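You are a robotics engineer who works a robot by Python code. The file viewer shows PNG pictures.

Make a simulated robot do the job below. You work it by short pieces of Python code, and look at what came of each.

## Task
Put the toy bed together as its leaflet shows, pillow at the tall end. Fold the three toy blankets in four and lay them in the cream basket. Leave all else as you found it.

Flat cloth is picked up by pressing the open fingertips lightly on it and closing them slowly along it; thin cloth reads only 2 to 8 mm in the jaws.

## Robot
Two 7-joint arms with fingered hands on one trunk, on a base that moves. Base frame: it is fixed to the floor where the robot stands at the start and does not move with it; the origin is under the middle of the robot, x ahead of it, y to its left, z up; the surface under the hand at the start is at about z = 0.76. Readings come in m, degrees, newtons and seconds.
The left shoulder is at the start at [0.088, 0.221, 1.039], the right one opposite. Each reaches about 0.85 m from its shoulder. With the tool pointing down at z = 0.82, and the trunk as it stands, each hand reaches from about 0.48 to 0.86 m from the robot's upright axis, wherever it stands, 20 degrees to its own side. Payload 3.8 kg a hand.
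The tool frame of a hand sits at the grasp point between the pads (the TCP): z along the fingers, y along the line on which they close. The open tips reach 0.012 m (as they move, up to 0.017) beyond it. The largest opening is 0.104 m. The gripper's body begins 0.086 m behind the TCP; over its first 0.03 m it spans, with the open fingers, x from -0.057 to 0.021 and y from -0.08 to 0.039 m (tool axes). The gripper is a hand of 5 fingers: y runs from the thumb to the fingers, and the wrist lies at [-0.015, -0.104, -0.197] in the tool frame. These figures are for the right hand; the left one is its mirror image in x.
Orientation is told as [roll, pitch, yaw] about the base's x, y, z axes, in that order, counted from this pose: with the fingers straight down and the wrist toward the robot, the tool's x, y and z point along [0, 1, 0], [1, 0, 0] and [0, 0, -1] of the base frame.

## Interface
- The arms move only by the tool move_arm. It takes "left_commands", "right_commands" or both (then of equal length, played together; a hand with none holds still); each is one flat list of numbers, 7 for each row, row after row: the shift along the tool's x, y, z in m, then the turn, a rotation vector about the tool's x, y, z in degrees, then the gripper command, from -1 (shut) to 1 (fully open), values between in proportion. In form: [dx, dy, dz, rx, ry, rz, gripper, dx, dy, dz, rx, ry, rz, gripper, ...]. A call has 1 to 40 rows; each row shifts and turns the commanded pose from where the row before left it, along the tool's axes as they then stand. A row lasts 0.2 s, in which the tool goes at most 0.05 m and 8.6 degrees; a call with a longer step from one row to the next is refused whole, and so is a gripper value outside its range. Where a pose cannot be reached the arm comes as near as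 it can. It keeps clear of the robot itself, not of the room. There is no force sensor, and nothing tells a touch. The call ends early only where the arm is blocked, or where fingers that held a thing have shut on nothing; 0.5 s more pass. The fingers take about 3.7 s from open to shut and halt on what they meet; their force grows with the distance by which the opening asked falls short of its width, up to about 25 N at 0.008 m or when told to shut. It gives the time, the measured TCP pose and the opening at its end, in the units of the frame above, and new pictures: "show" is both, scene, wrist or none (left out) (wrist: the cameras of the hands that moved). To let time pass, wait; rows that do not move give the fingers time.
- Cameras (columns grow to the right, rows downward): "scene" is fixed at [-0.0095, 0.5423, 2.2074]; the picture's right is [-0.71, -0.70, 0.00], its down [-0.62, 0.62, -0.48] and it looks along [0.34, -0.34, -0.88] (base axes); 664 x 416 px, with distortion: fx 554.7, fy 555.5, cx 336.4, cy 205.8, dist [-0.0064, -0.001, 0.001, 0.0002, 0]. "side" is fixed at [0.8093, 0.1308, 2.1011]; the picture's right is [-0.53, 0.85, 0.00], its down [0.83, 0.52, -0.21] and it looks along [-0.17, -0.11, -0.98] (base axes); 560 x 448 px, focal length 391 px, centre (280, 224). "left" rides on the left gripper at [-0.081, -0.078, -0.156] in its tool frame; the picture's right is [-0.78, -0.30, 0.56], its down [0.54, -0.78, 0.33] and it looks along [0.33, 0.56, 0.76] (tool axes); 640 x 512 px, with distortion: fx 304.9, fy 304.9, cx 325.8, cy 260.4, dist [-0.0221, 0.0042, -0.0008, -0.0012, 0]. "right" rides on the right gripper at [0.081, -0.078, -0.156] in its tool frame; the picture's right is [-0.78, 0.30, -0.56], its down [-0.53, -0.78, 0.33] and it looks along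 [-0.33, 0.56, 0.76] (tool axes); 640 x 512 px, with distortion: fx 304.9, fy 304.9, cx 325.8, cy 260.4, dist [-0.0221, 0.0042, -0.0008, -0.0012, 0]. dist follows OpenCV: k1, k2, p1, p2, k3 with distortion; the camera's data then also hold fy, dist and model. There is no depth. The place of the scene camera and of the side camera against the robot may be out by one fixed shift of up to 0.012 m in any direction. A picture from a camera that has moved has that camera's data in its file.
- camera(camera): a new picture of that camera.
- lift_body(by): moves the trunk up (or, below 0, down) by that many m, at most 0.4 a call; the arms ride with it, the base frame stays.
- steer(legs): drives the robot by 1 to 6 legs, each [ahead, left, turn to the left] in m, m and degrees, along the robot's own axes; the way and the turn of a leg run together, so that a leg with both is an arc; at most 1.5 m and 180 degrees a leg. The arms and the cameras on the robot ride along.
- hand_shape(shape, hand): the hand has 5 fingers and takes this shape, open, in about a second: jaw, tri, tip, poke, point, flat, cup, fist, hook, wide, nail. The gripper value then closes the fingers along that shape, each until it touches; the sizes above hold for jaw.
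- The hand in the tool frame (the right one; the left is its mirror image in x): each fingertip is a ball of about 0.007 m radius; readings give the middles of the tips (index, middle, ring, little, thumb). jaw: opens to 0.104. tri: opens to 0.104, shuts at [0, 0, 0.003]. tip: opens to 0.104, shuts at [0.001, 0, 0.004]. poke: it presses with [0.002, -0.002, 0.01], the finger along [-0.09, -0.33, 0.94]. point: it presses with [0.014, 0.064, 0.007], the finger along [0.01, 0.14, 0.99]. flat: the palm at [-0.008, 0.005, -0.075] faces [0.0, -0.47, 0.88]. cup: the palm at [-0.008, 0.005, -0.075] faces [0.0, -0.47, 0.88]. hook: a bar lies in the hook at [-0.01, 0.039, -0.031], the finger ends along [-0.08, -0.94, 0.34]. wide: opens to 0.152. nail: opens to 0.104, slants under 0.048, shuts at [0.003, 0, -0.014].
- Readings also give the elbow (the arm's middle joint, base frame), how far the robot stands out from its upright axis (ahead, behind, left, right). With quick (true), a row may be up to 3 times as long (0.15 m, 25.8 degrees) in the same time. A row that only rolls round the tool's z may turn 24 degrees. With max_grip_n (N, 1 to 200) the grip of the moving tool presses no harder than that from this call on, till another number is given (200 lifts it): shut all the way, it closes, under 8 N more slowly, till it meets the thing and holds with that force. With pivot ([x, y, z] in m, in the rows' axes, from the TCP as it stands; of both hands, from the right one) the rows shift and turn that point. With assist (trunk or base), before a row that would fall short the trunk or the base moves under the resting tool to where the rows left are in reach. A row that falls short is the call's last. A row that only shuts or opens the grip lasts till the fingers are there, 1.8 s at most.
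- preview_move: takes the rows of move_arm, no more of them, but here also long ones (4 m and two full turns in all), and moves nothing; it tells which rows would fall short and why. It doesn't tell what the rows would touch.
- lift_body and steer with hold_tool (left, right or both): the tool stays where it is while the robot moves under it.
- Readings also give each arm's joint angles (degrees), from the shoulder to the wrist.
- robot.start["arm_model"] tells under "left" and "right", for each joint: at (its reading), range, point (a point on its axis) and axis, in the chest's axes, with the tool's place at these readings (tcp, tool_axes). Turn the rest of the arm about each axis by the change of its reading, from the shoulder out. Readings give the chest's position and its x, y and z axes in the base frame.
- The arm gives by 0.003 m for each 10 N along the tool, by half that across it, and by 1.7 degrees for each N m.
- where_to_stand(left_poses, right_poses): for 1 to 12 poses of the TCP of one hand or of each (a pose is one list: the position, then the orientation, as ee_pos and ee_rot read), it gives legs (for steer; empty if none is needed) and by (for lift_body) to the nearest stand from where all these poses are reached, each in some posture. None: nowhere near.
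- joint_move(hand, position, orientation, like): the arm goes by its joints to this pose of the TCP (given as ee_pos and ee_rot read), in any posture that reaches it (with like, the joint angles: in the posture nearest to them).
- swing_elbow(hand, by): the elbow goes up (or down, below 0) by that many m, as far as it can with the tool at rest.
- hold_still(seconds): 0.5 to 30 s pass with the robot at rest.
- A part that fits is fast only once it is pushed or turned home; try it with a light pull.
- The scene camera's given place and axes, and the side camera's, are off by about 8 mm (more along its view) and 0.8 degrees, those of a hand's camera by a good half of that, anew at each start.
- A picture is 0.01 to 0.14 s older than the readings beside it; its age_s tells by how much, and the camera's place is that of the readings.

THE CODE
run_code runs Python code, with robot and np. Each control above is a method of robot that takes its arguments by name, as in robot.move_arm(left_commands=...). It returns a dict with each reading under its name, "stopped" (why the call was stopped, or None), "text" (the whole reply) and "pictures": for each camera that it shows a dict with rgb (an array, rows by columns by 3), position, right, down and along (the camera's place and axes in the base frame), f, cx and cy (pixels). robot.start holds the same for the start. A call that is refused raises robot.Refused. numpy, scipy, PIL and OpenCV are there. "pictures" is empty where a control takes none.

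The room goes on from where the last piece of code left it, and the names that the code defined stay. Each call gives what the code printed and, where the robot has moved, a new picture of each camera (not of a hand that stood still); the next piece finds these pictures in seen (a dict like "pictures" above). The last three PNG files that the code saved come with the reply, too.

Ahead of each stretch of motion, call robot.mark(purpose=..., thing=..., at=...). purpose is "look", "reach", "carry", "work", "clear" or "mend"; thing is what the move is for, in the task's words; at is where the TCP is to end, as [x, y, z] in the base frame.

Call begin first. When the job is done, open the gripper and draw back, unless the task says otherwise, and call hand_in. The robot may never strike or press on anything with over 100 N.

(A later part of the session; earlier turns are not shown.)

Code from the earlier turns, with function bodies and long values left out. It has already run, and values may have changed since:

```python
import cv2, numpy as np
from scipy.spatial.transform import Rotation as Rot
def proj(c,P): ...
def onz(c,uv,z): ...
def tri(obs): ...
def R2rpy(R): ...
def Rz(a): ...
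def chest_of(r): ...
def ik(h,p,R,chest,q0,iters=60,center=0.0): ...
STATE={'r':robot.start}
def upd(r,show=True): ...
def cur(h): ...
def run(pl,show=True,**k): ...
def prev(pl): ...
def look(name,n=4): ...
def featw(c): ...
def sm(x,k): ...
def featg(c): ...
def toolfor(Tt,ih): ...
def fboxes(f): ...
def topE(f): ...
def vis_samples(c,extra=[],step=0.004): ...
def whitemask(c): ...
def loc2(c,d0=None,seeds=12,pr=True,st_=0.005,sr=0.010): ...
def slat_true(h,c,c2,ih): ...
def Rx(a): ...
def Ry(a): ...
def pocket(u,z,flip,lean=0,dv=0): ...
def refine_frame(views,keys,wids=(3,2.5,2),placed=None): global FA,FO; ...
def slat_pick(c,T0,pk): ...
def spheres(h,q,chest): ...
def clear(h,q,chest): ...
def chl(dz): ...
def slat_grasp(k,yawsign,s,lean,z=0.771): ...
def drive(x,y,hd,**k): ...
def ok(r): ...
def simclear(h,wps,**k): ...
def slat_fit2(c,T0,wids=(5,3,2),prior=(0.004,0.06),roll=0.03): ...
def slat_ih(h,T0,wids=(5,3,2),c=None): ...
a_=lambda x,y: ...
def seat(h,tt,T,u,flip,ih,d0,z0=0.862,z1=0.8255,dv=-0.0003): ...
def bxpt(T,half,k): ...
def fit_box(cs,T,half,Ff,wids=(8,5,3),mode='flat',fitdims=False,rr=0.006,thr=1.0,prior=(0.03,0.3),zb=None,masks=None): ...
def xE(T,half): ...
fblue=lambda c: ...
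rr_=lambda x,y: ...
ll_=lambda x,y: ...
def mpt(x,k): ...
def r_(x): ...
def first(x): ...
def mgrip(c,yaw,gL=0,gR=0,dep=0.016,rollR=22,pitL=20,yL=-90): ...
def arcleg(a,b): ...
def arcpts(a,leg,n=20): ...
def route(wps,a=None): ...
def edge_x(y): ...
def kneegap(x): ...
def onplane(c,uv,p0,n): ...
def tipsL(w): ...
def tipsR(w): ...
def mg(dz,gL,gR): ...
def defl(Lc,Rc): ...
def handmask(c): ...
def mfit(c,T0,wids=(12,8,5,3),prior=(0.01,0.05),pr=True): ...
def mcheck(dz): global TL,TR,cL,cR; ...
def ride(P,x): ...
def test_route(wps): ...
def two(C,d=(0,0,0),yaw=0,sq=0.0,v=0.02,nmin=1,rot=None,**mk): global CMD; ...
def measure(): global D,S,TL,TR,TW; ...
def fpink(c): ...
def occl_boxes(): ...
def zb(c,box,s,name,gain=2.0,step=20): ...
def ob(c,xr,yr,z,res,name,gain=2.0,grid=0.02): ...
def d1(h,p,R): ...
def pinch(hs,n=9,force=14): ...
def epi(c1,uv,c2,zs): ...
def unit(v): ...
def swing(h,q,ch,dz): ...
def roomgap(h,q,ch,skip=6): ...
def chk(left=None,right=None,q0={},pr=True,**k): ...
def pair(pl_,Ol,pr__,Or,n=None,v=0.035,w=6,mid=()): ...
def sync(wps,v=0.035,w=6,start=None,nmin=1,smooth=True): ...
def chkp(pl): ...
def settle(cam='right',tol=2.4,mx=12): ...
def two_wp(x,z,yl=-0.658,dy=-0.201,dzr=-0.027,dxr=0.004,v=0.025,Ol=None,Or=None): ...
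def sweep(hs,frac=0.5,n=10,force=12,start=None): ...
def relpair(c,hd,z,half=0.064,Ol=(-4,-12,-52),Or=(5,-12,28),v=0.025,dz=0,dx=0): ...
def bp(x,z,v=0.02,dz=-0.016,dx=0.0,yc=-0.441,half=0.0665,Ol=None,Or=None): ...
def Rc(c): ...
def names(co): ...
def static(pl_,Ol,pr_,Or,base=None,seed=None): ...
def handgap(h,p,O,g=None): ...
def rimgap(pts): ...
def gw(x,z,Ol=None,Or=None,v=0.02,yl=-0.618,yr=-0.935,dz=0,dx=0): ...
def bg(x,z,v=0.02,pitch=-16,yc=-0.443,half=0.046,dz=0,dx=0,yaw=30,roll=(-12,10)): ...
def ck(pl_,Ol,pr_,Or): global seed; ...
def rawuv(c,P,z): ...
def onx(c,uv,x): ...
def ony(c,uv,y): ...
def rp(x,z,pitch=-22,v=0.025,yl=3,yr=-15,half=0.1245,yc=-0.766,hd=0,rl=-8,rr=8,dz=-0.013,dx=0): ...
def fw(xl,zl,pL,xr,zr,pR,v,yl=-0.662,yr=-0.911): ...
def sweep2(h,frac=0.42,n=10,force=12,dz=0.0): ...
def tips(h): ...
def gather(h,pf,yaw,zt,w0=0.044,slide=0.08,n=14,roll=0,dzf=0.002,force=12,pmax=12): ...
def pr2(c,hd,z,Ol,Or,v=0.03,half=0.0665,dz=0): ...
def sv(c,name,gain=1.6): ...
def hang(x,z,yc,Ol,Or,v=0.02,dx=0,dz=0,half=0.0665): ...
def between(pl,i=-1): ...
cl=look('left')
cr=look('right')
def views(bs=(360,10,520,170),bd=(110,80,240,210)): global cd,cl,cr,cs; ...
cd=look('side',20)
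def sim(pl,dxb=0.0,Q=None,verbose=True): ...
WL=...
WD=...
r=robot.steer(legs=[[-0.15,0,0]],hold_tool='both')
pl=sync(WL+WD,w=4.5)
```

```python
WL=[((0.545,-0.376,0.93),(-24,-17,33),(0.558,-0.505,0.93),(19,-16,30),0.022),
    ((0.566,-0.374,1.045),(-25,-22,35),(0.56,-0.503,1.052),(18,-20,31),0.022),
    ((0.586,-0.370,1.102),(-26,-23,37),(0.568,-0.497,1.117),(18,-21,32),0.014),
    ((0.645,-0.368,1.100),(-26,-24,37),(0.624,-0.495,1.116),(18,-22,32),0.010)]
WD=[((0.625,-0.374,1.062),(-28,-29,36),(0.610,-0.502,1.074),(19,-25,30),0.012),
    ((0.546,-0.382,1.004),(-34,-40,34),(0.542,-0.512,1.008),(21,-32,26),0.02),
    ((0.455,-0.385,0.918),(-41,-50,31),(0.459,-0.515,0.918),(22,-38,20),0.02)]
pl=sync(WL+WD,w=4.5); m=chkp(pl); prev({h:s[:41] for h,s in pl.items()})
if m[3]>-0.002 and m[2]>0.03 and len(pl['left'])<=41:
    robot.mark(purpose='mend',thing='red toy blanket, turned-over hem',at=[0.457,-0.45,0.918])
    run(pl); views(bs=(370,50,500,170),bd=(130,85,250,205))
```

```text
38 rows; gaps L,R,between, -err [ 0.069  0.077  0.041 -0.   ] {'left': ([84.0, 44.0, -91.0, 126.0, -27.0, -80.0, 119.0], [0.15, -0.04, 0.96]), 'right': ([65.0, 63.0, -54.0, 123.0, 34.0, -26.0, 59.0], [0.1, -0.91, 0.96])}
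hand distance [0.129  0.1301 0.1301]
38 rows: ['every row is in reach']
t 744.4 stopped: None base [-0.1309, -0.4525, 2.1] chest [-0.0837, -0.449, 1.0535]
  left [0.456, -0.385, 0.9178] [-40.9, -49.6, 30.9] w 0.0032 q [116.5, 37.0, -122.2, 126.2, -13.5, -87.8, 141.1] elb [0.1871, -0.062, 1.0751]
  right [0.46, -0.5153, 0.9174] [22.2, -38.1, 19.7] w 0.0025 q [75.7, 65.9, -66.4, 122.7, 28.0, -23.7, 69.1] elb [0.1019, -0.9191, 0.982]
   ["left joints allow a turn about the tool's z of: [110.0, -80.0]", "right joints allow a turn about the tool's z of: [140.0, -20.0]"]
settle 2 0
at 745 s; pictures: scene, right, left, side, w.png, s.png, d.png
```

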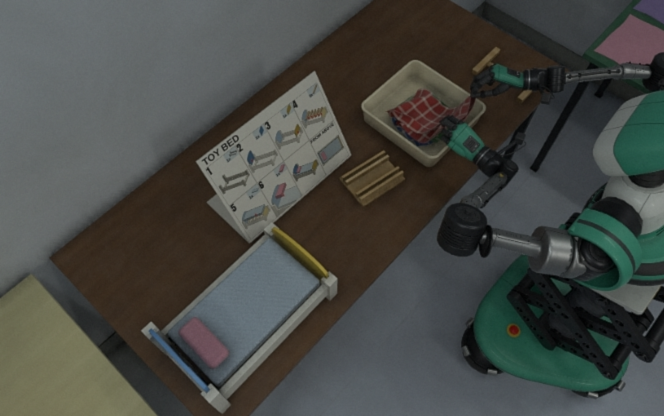

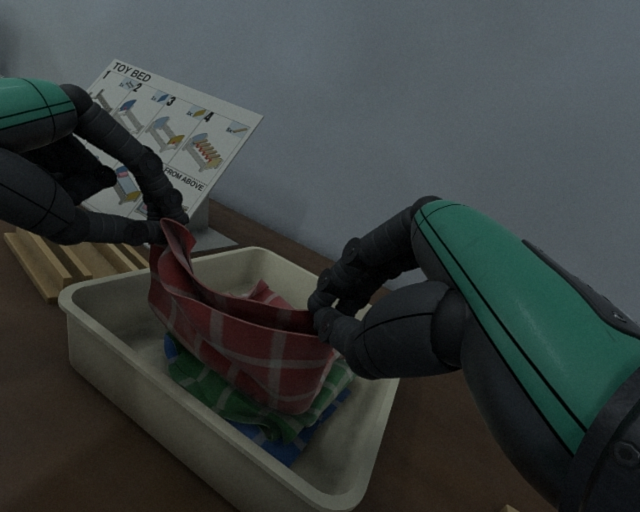

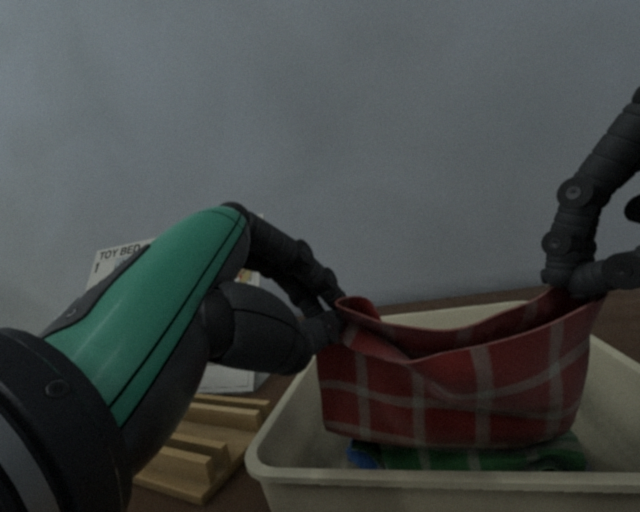

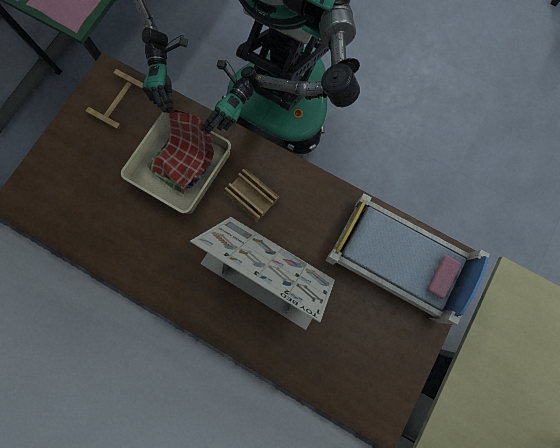

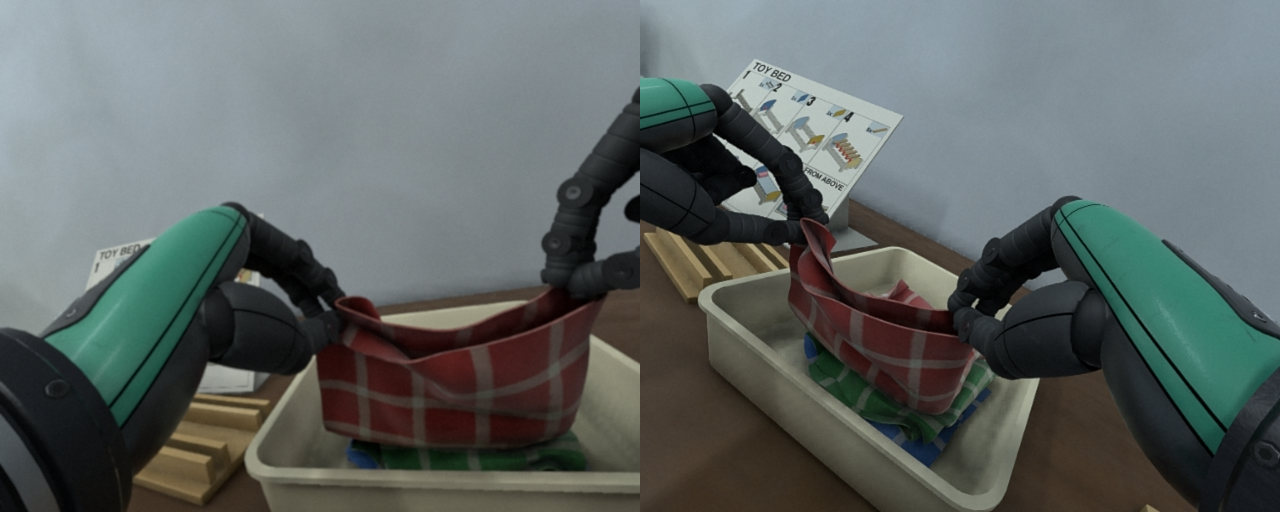

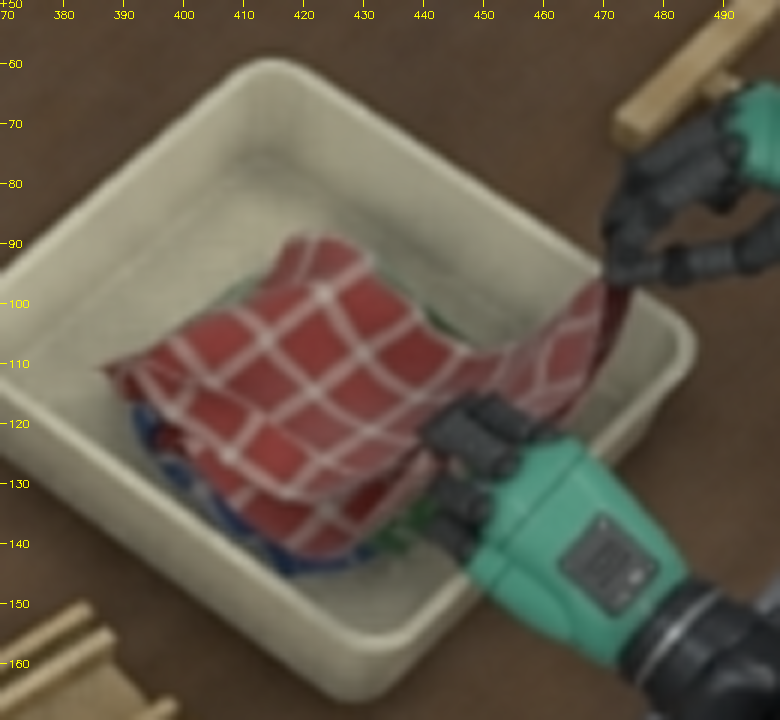

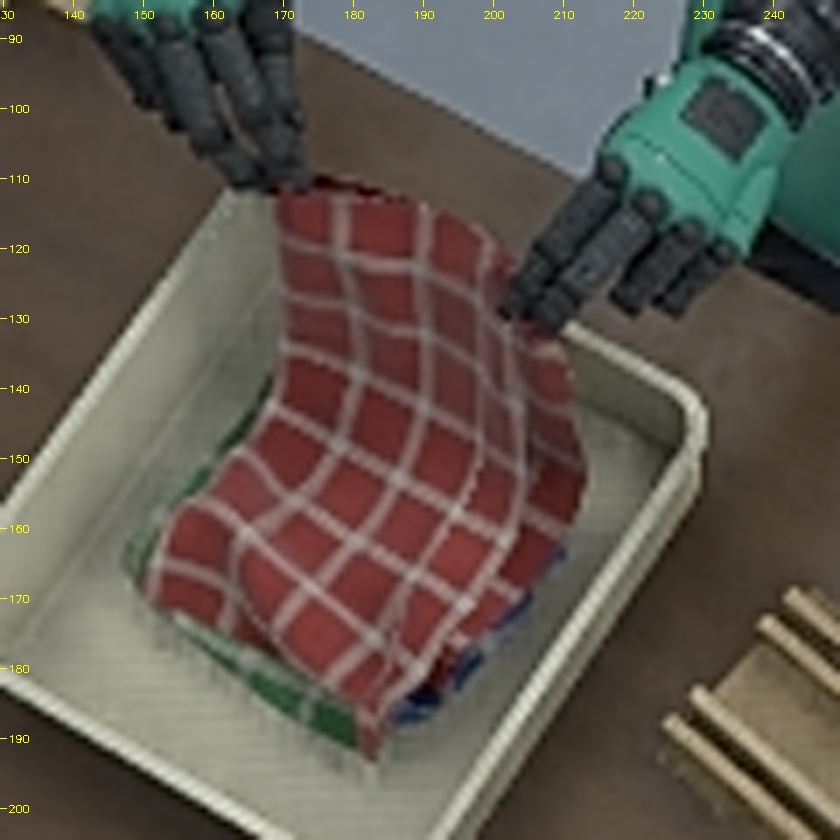

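```python
cd=look('side',16); cs=look('scene',16)
ob(cd,(0.44,0.72),(-0.58,-0.30),0.81,0.0003,'o.png',1.6); ob(cs,(0.44,0.72),(-0.58,-0.30),0.81,0.0003,'o2.png',1.6); zb(cl,(300,240,640,480),3.2,'l.png',2.6); print(tips('right'),tips('left'))
```

```text
([[0.0073, 0.0065, 0.003], [-0.0088, 0.0056, 0.0033], [0.0013, -0.0012, 0.0]], [[0.4622, -0.5061, 0.9214], [0.4702, -0.519, 0.9158], [0.4584, -0.5146, 0.917]]) ([[-0.0084, 0.0094, 0.0044], [0.0095, 0.0048, 0.0025], [0.0004, -0.0036, 0.0014]], [[0.4645, -0.3906, 0.9264], [0.4611, -0.3755, 0.9162], [0.4552, -0.3862, 0.9142]])
at 745 s; pictures: o.png, o2.png, l.png
```

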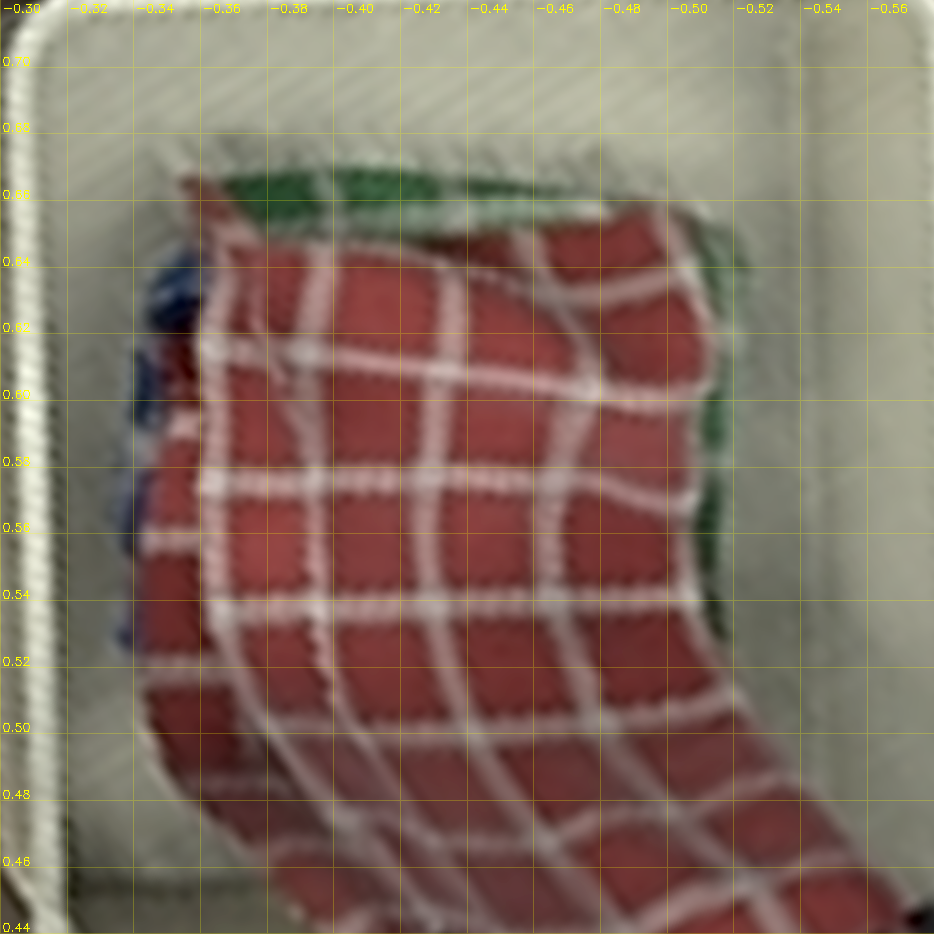

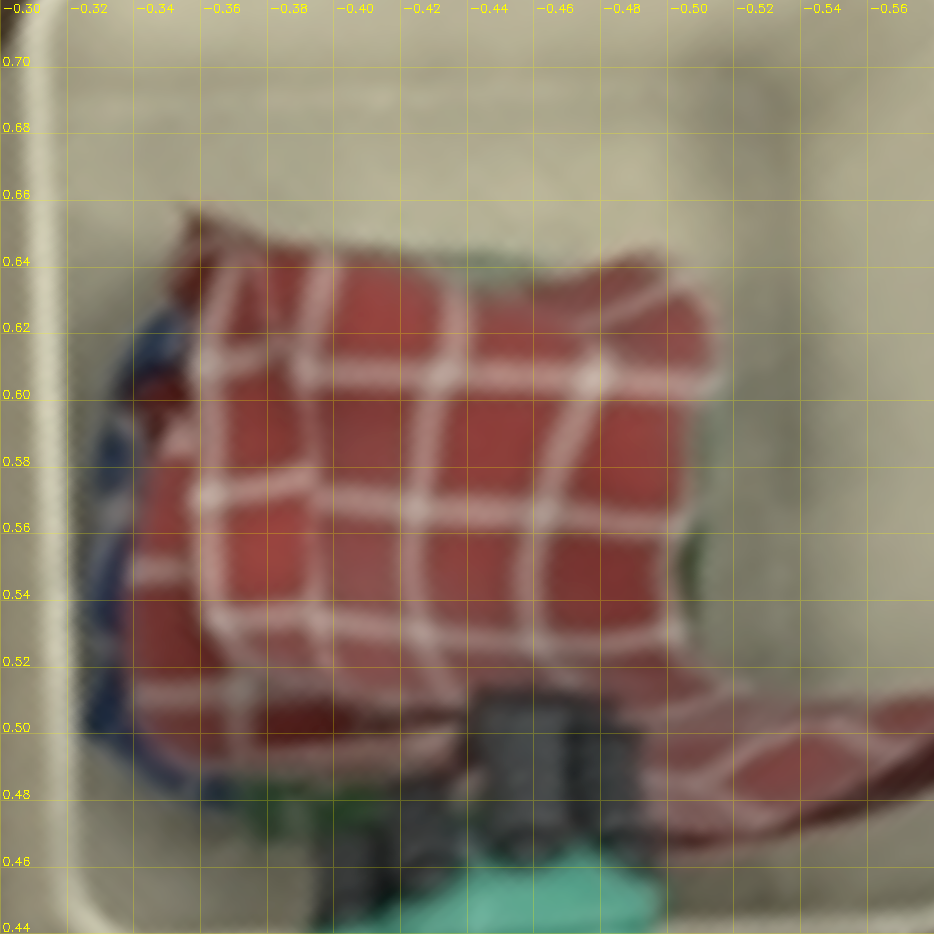

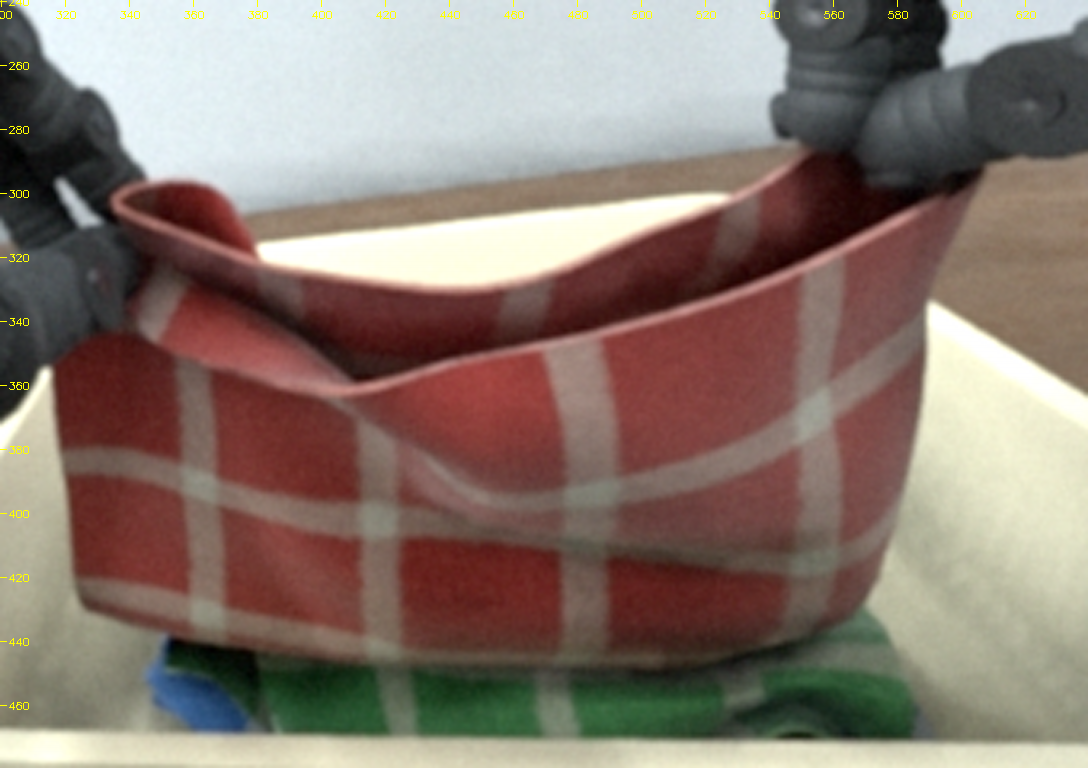

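```python
WE=[((0.415,-0.385,0.872),(-44,-55,30),(0.419,-0.515,0.874),(22,-39,19),0.014),
    ((0.386,-0.385,0.842),(-46,-60,30),(0.390,-0.515,0.844),(22,-40,19),0.010)]
pl=sync(WE,w=4); m=chkp(pl); prev(pl); sim(pl); g={h:min(rimgap(handgap(h,p,O)) for p,O,g in pl[h]) for h in pl}; print(g, {h:handgap(h,*pl[h][-1][:2]).min(0).round(3) for h in pl})
```

```text
10 rows; gaps L,R,between, -err [ 0.085  0.066  0.072 -0.   ] {'left': ([65.0, 48.0, -96.0, 126.0, -61.0, -79.0, 127.0], [0.1, -0.02, 0.9]), 'right': ([45.0, 69.0, -53.0, 133.0, -9.0, -24.0, 90.0], [0.05, -0.93, 0.94])}
hand distance [0.1301 0.1304 0.1301]
10 rows: ['every row is in reach']
10 rows [ 0.085  0.066  0.072 -0.    -0.   ] {'left': [54.0, 48.0, -85.0, 126.0, -64.0, -73.0, 124.0], 'right': [44.0, 69.0, -52.0, 133.0, -8.0, -24.0, 89.0]} lowest {'left': [0.178, -0.328, 0.748], 'right': [0.359, -0.533, 0.824]}
{'left': np.float64(0.061919026731886886), 'right': np.float64(0.0637691055747187)} {'left': array([ 0.21 , -0.451,  0.809]), 'right': array([ 0.219, -0.64 ,  0.843])}
at 745 s; pictures: scene, side
```

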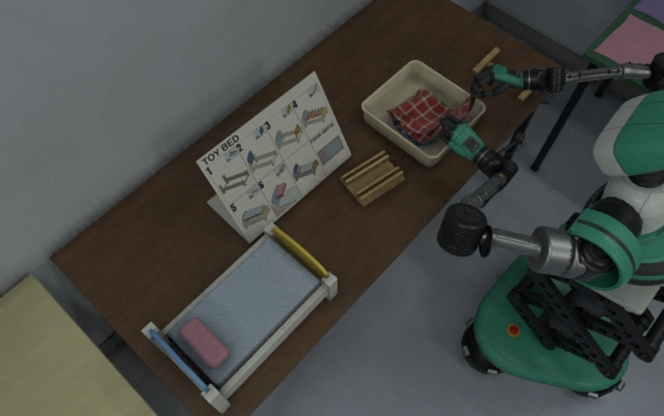

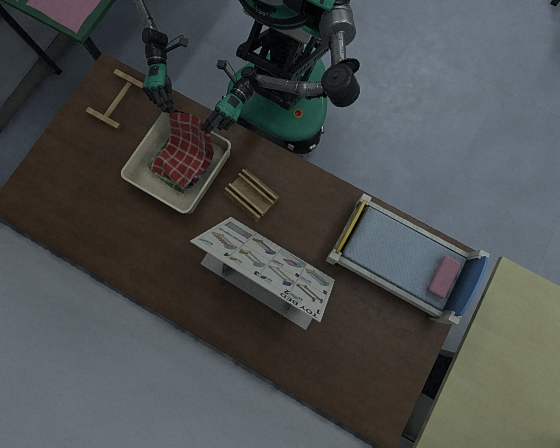

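```python
P=np.array([[0.178,-0.328,0.79],[0.178,-0.328,0.748]])
print(proj(cs,P),proj(cd,P), STATE['r'].get('stands out'), [l for l in STATE['r']['text'].split('\n') if 'stand' in l or 'trunk' in l])
zb(cs,(440,180,664,400),4,'s.png',2.2); zb(cd,(210,0,360,160),6,'d.png',2.2)
```

```text
[[501.43630805 215.01634145]
 [497.63517885 221.67010023]] [[266.57019587  91.3393707 ]
 [266.93733836  97.30860525]] [0.63, 0.35, 0.44, 0.55] ['trunk travel left (down, up): [-0.134, 0.323]', 'stands out: [0.63, 0.35, 0.44, 0.55]']
at 745 s; pictures: s.png, d.png
```

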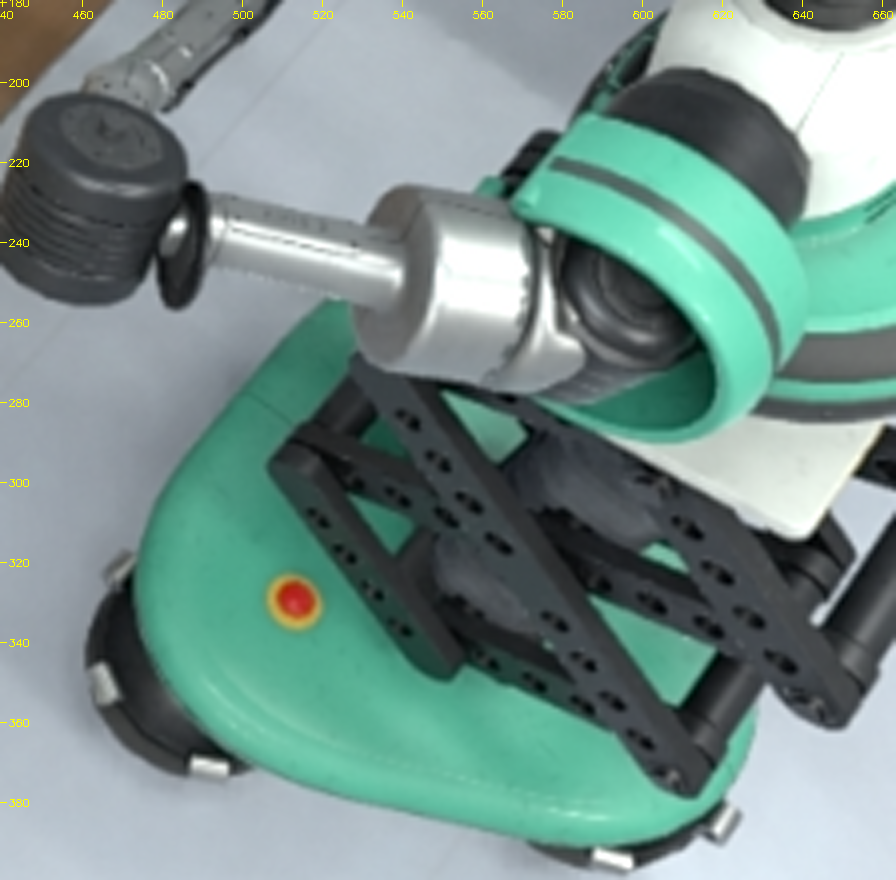

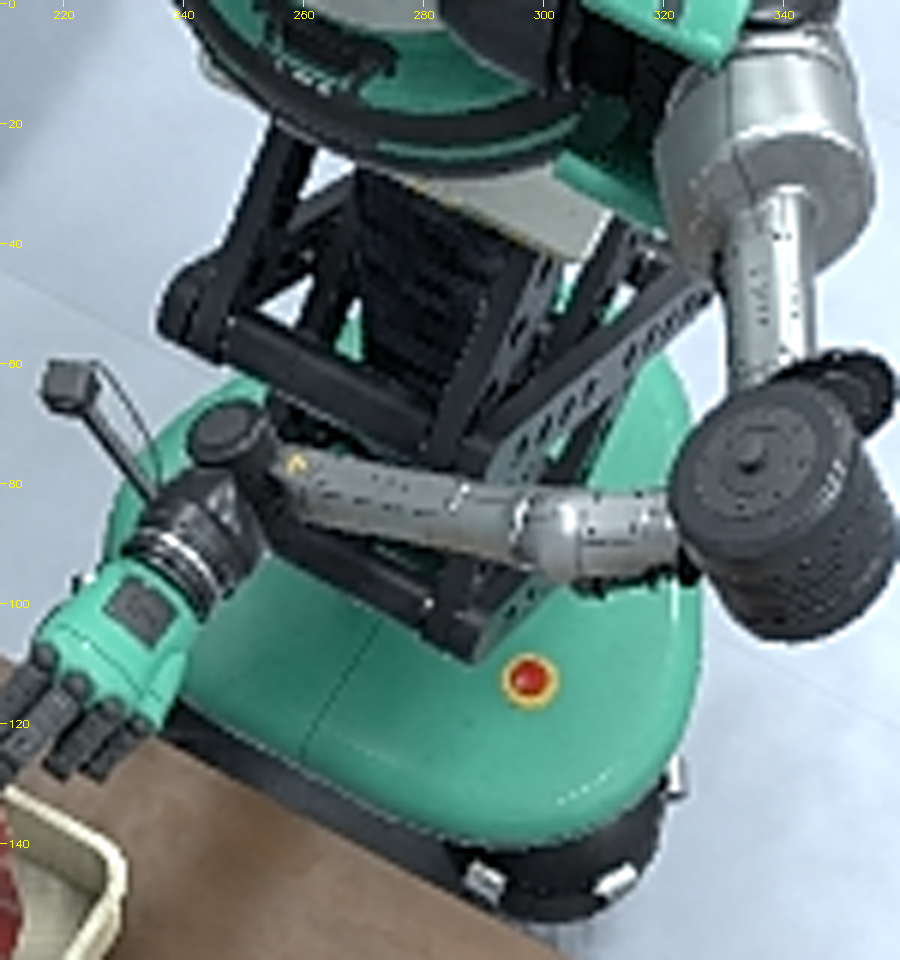

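```python
print('lower',tri([(cs,(508,295)),(cd,(288,108))])); print('upper',tri([(cs,(529,269)),(cd,(292,79))]))
```

```text
lower (array([ 0.02563214, -0.32043873,  0.4343601 ]), [[0.4, -0.2], [0.2, 0.3]])
upper (array([ 0.02585256, -0.30777668,  0.68286394]), [[0.2, -0.1], [0.1, 0.2]])
at 745 s; pictures: none, as the robot has not moved
```

```python
robot.mark(purpose='mend',thing='red toy blanket, turned-over hem',at=[0.388,-0.45,0.843])
run(pl); views(bs=(380,60,510,190),bd=(130,85,250,205))
```

```text
t 747.3 stopped: None base [-0.1309, -0.4525, 2.1] chest [-0.0836, -0.4492, 1.0533]
  left [0.387, -0.3853, 0.8415] [-46.3, -60.4, 30.2] w 0.0029 q [89.9, 42.1, -121.1, 125.4, -51.2, -92.8, 136.2] elb [0.1609, -0.0421, 0.965]
  right [0.3903, -0.5155, 0.844] [21.9, -40.0, 19.2] w 0.0025 q [45.9, 69.9, -53.9, 133.2, -9.1, -24.0, 91.3] elb [0.0492, -0.932, 0.9462]
   ["left joints allow a turn about the tool's z of: [130.0, -150.0]", "right joints allow a turn about the tool's z of: [130.0, -300.0]"]
settle 0 0
at 747 s; pictures: scene, right, left, side, w.png, s.png, d.png
```

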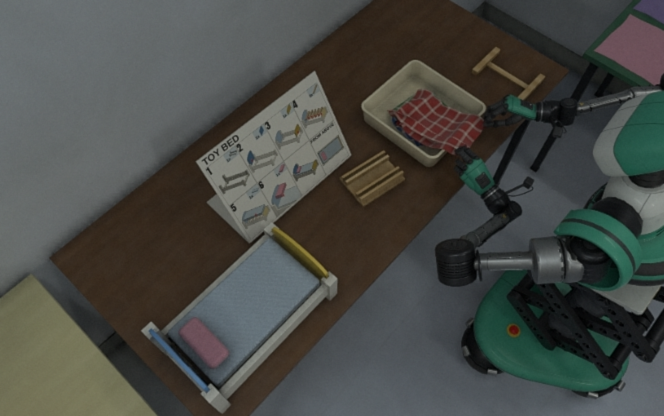

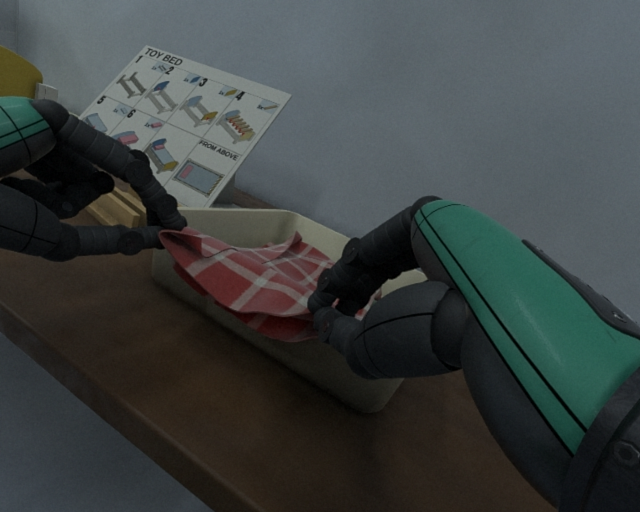

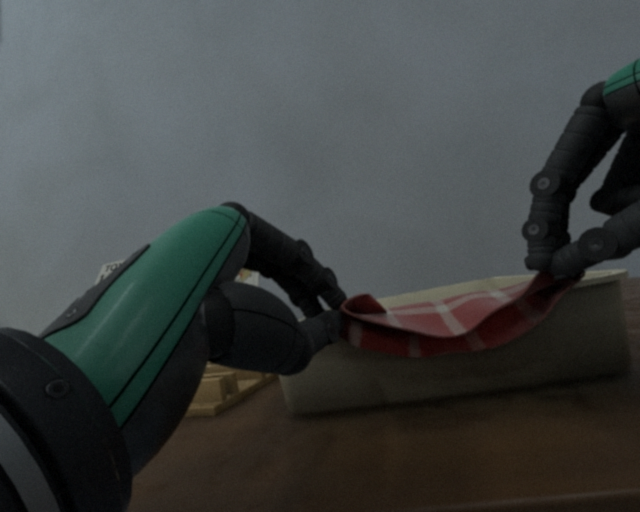

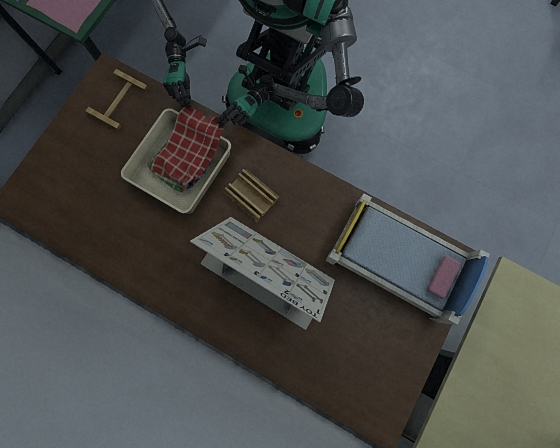

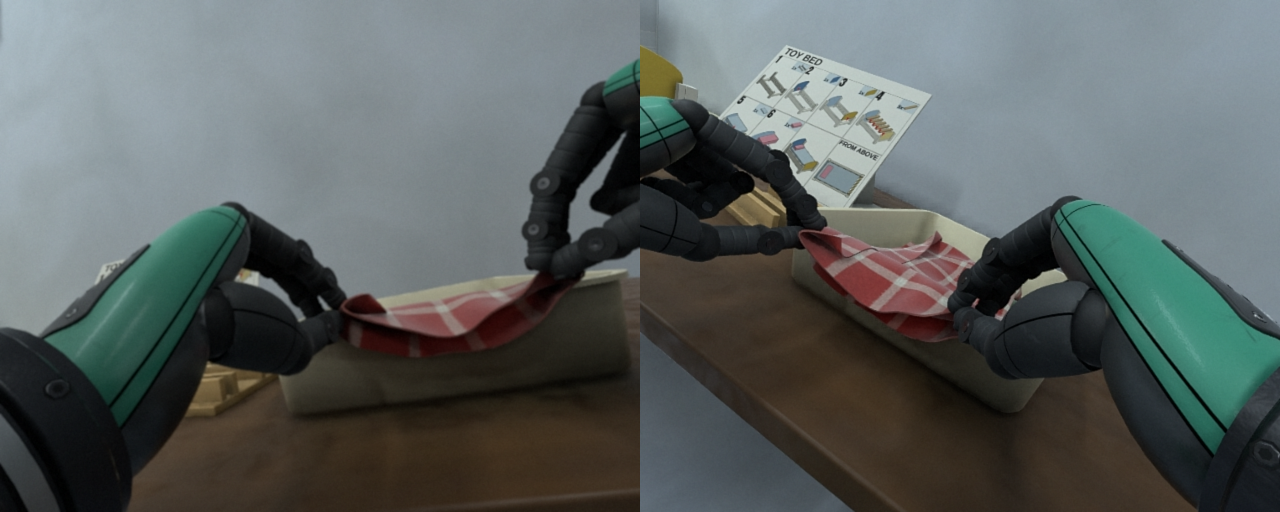

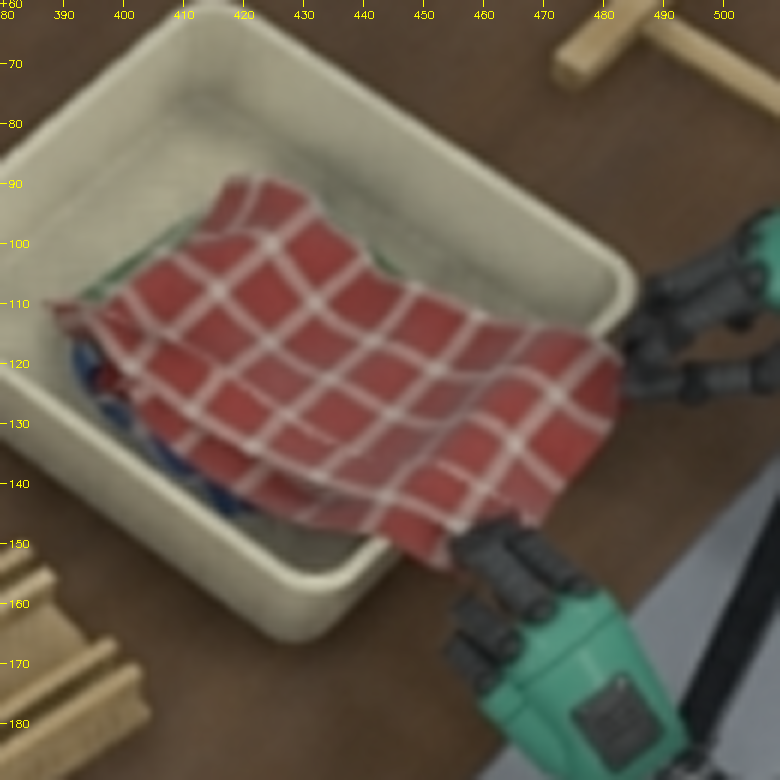

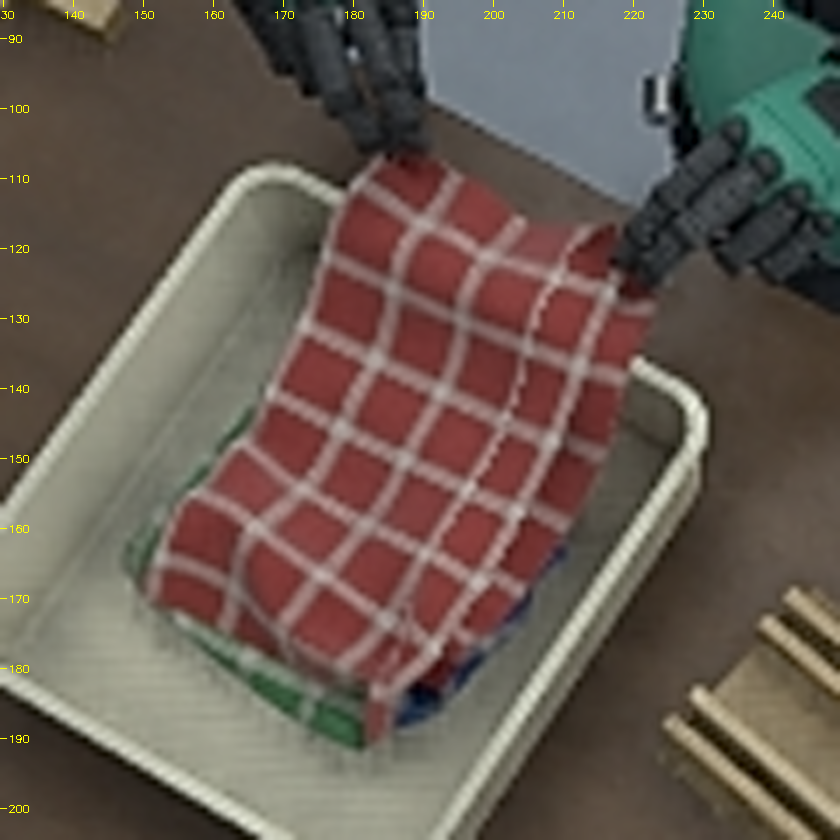

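```python
pL,RL=cur('left'); pR,RR=cur('right'); RL0=RL.copy(); pL0=pL.copy()
def rollx(phi,Rm=None): return Rot.from_euler('x',-phi,degrees=True).as_matrix()@(RL0 if Rm is None else Rm)
for phi in (60,90,110,130):
    wps=[(pL0+np.array([0,-0.008,0.010])*f,rollx(phi*f),pR,RR,0.01) for f in (0.33,0.66,1)]
    pl=sync(wps,w=7); print(phi,end=' '); chkp(pl); prev({'left':pl['left']})
    Rm=pl['left'][-1][1]; p=pl['left'][-1][0]
    box=np.array([[x_,y_,z_] for x_ in(-0.021,0.057) for y_ in(-0.08,0.039) for z_ in(-0.086,-0.116)])@Rm.T+p
    print('   rpy',np.round(R2rpy(Rm),0),'close axis',Rm[:,1].round(2),'body lowest',box[np.argmin(box[:,2])].round(3))
zb(cr,(130,190,340,360),5,'r.png',2.4,step=10); zb(cl,(300,260,480,380),6,'l.png',2.6,step=10)
```

```text
60 10 rows; gaps L,R,between, -err [ 0.151  0.117  0.093 -0.   ] {'left': ([22.0, 26.0, -56.0, 117.0, -80.0, -67.0, 170.0], [-0.01, -0.12, 0.77]), 'right': ([44.0, 69.0, -52.0, 133.0, -8.0, -24.0, 90.0], [0.05, -0.93, 0.94])}
hand distance [0.1225 0.1303 0.1225]
10 rows: ['every row is in reach']
   rpy [-96. -13.  64.] close axis [0.43 0.88 0.22] body lowest [ 0.262 -0.402  0.766]
90 14 rows; gaps L,R,between, -err [ 0.151  0.117  0.09  -0.01 ] {'left': ([-7.0, -9.0, -30.0, 122.0, -83.0, -33.0, 170.0], [-0.14, -0.29, 0.77]), 'right': ([44.0, 69.0, -52.0, 133.0, -8.0, -24.0, 89.0], [0.05, -0.93, 0.94])}
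hand distance [0.1225 0.1303 0.1225]
14 rows: ['left hand would fall short: row 11, 12, 13, 14 (row 11: joint 7 at its end (1 is at the shoulder); short by 0.002 m and 7.0 degrees; another posture of the arm reaches the last pose; with assist the robot looks for a place from which the rows are in reach)']
   rpy [-109.   14.   64.] close axis [ 0.43  0.87 -0.25] body lowest [ 0.312 -0.34   0.752]
110 17 rows; gaps L,R,between, -err [ 0.151  0.117  0.092 -0.019] {'left': ([-12.0, -21.0, -27.0, 125.0, -72.0, -25.0, 170.0], [-0.15, -0.35, 0.79]), 'right': ([43.0, 69.0, -51.0, 133.0, -8.0, -24.0, 89.0], [0.05, -0.93, 0.94])}
hand distance [0.1225 0.1303 0.1225]
17 rows: ['left hand would fall short: row 11, 12, 13, 14, 15, 16, 17 (row 11: joint 7 at its end (1 is at the shoulder); short by 0.0 m and 6.0 degrees; another posture of the arm reaches the last pose; with assist the robot looks for a place from which the rows are in reach)']
   rpy [-120.   32.   60.] close axis [ 0.43  0.73 -0.53] body lowest [ 0.312 -0.377  0.74 ]
130 20 rows; gaps L,R,between, -err [ 0.151  0.117  0.093 -0.023] {'left': ([-13.0, -21.0, -26.0, 128.0, -52.0, -26.0, 170.0], [-0.16, -0.35, 0.8]), 'right': ([43.0, 69.0, -51.0, 133.0, -7.0, -24.0, 88.0], [0.05, -0.93, 0.94])}
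hand distance [0.1225 0.1303 0.1225]
20 rows: ['left hand would fall short: row 11, 12, 13, 14, 15, 16, 17, 18, 19, 20 (row 11: joint 7 at its end (1 is at the shoulder); short by 0.001 m and 7.0 degrees; another posture of the arm reaches the last pose; with assist the robot looks for a place from which the rows are in reach)']
   rpy [-135.   49.   50.] close axis [ 0.43  0.51 -0.75] body lowest [ 0.312 -0.416  0.741]
at 747 s; pictures: scene, side, r.png, l.png
```

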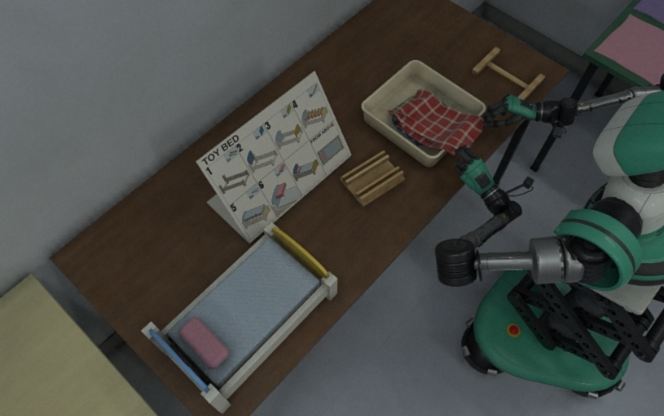

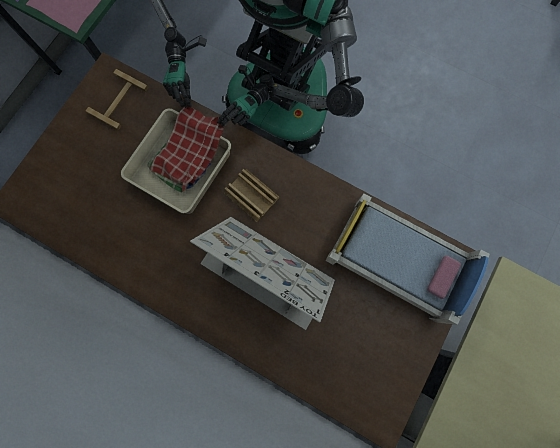

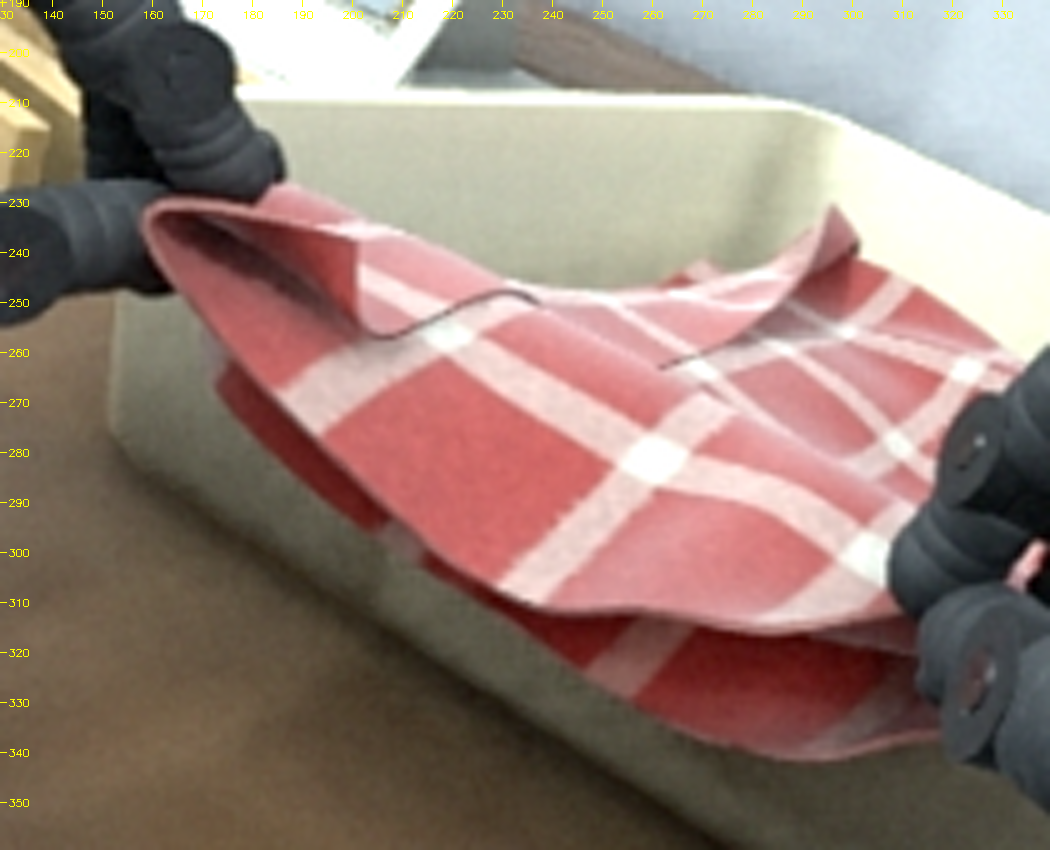

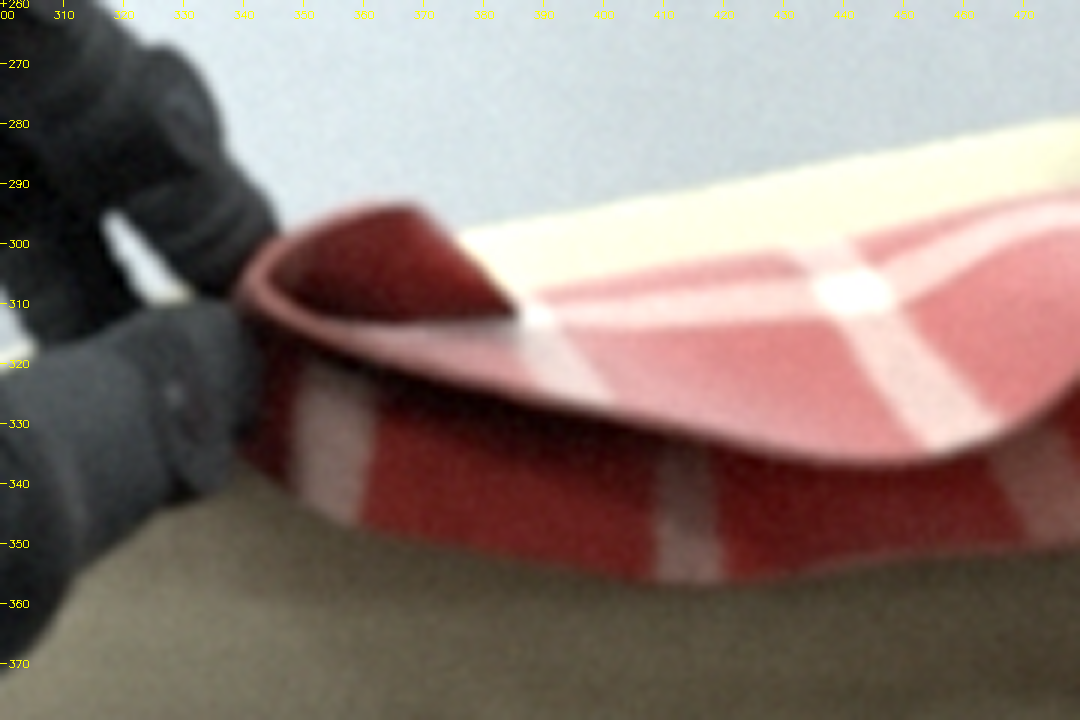

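```python
c1,e1=tri([(cl,(338,305)),(cr,(158,234))]); c2,e2=tri([(cl,(368,294)),(cr,(201,237))]); c3,e3=tri([(cl,(386,312)),(cr,(204,257))]); c4,e4=tri([(cl,(395,328)),(cr,(190,273))])
for n_,c,e in (('crease',c1,e1),('hem corner',c2,e2),('hem edge',c3,e3),('main edge',c4,e4)): print(n_,c.round(4),e,'tool',(RL0.T@(c-pL0)).round(4))
print('table edge',onz(cd,np.array([(230,115.5),(260,133),(300,155)]),0.7585).round(3))
print('rim',onz(cd,np.array([(172,109.5),(224,139)]),0.83).round(3))
```

```text
crease [ 0.3727 -0.3914  0.8448] [[-2.7, -3.4], [0.8, 3.7]] tool [-0.0096 -0.0048 -0.0118]
hem corner [ 0.395  -0.4073  0.8478] [[-2.9, -3.5], [0.6, 3.9]] tool [-0.0208  0.0034  0.012 ]
hem edge [ 0.3933 -0.416   0.8354] [[-3.5, -4.3], [0.5, 4.7]] tool [-0.0247 -0.0103  0.0175]
main edge [ 0.3792 -0.4199  0.827 ] [[-3.9, -4.7], [0.4, 4.9]] tool [-0.028  -0.0245  0.0093]
table edge [[ 0.319 -0.401  0.758]
 [ 0.319 -0.268  0.758]
 [ 0.313 -0.097  0.758]]
rim [[ 0.436 -0.559  0.83 ]
 [ 0.431 -0.34   0.83 ]]
at 747 s; pictures: none, as the robot has not moved
```

```python
def RyD(a): return Rot.from_euler('y',a,degrees=True).as_matrix()
for phi,pit,yw in ((55,0,0),(55,10,0),(65,10,0),(65,15,-15),(75,15,-25),(75,20,10)):
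    Rf=Rz(yw)@RyD(pit)@rollx(phi)
    pl=sync([(np.array([0.396,-0.391,0.866]),Rf,np.array([0.396,-0.515,0.860]),RR,0.008)],w=6); print(phi,pit,yw,end=' '); chkp(pl); prev(pl)
    box=np.array([[x_,y_,z_] for x_ in(-0.021,0.057) for y_ in(-0.08,0.039) for z_ in(-0.086,-0.116)])@Rf.T+pl['left'][-1][0]
    print('   close axis',Rf[:,1].round(2),'finger',Rf[:,2].round(2),'body lowest',box[np.argmin(box[:,2])].round(3),'hem dir',(Rf@RL0.T@(c2-c1)).round(3))
```

```text
55 0 0 11 rows; gaps L,R,between, -err [ 0.142  0.067  0.095 -0.   ] {'left': ([33.0, 32.0, -64.0, 119.0, -73.0, -73.0, 166.0], [0.03, -0.09, 0.8]), 'right': ([49.0, 70.0, -54.0, 133.0, -3.0, -25.0, 87.0], [0.05, -0.93, 0.95])}
hand distance [0.1241 0.1303 0.1241]
11 rows: ['every row is in reach']
   close axis [0.43 0.85 0.3 ] finger [ 0.88 -0.46  0.07] body lowest [ 0.271 -0.392  0.78 ] hem dir [ 0.022 -0.007  0.015]
55 10 0 11 rows; gaps L,R,between, -err [ 0.148  0.067  0.087 -0.   ] {'left': ([32.0, 31.0, -60.0, 125.0, -60.0, -74.0, 154.0], [0.03, -0.09, 0.8]), 'right': ([49.0, 70.0, -54.0, 133.0, -3.0, -25.0, 87.0], [0.05, -0.93, 0.95])}
hand distance [0.1241 0.1303 0.1241]
11 rows: ['every row is in reach']
   close axis [0.47 0.85 0.22] finger [ 0.88 -0.46 -0.09] body lowest [ 0.284 -0.406  0.801] hem dir [ 0.025 -0.007  0.011]
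65 10 0 12 rows; gaps L,R,between, -err [ 0.148  0.066  0.088 -0.   ] {'left': ([24.0, 25.0, -54.0, 124.0, -63.0, -70.0, 159.0], [0.0, -0.12, 0.77]), 'right': ([49.0, 70.0, -54.0, 133.0, -3.0, -25.0, 87.0], [0.05, -0.93, 0.95])}
hand distance [0.1241 0.1303 0.1241]
12 rows: ['every row is in reach']
   close axis [0.45 0.89 0.07] finger [ 0.9  -0.45 -0.01] body lowest [ 0.285 -0.421  0.804] hem dir [ 0.025 -0.004  0.011]
65 15 -15 13 rows; gaps L,R,between, -err [ 0.144  0.066  0.095 -0.   ] {'left': ([22.0, 35.0, -46.0, 131.0, -44.0, -55.0, 153.0], [-0.01, -0.08, 0.79]), 'right': ([49.0, 70.0, -53.0, 133.0, -3.0, -25.0, 87.0], [0.05, -0.93, 0.95])}
hand distance [0.1241 0.1303 0.1241]
13 rows: ['every row is in reach']
   close axis [0.67 0.75 0.03] finger [ 0.75 -0.66 -0.09] body lowest [ 0.276 -0.389  0.814] hem dir [ 0.024 -0.011  0.009]
75 15 -25 14 rows; gaps L,R,between, -err [ 0.137  0.066  0.097 -0.   ] {'left': ([13.0, 31.0, -34.0, 132.0, -31.0, -41.0, 148.0], [-0.04, -0.09, 0.78]), 'right': ([48.0, 70.0, -53.0, 133.0, -2.0, -25.0, 87.0], [0.05, -0.93, 0.95])}
hand distance [0.1241 0.1303 0.1241]
14 rows: ['every row is in reach']
   close axis [ 0.75  0.65 -0.12] finger [ 0.65 -0.76 -0.01] body lowest [ 0.364 -0.305  0.806] hem dir [ 0.023 -0.012  0.01 ]
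75 20 10 15 rows; gaps L,R,between, -err [ 0.151  0.066  0.068 -0.   ] {'left': ([16.0, 4.0, -47.0, 122.0, -67.0, -77.0, 151.0], [-0.03, -0.23, 0.75]), 'right': ([48.0, 70.0, -53.0, 133.0, -2.0, -25.0, 87.0], [0.05, -0.93, 0.95])}
hand distance [0.1241 0.1303 0.1241]
15 rows: ['every row is in reach']
   close axis [ 0.23  0.96 -0.16] finger [ 0.96 -0.25 -0.09] body lowest [ 0.315 -0.34   0.812] hem dir [0.026 0.003 0.007]
at 747 s; pictures: scene, side
```

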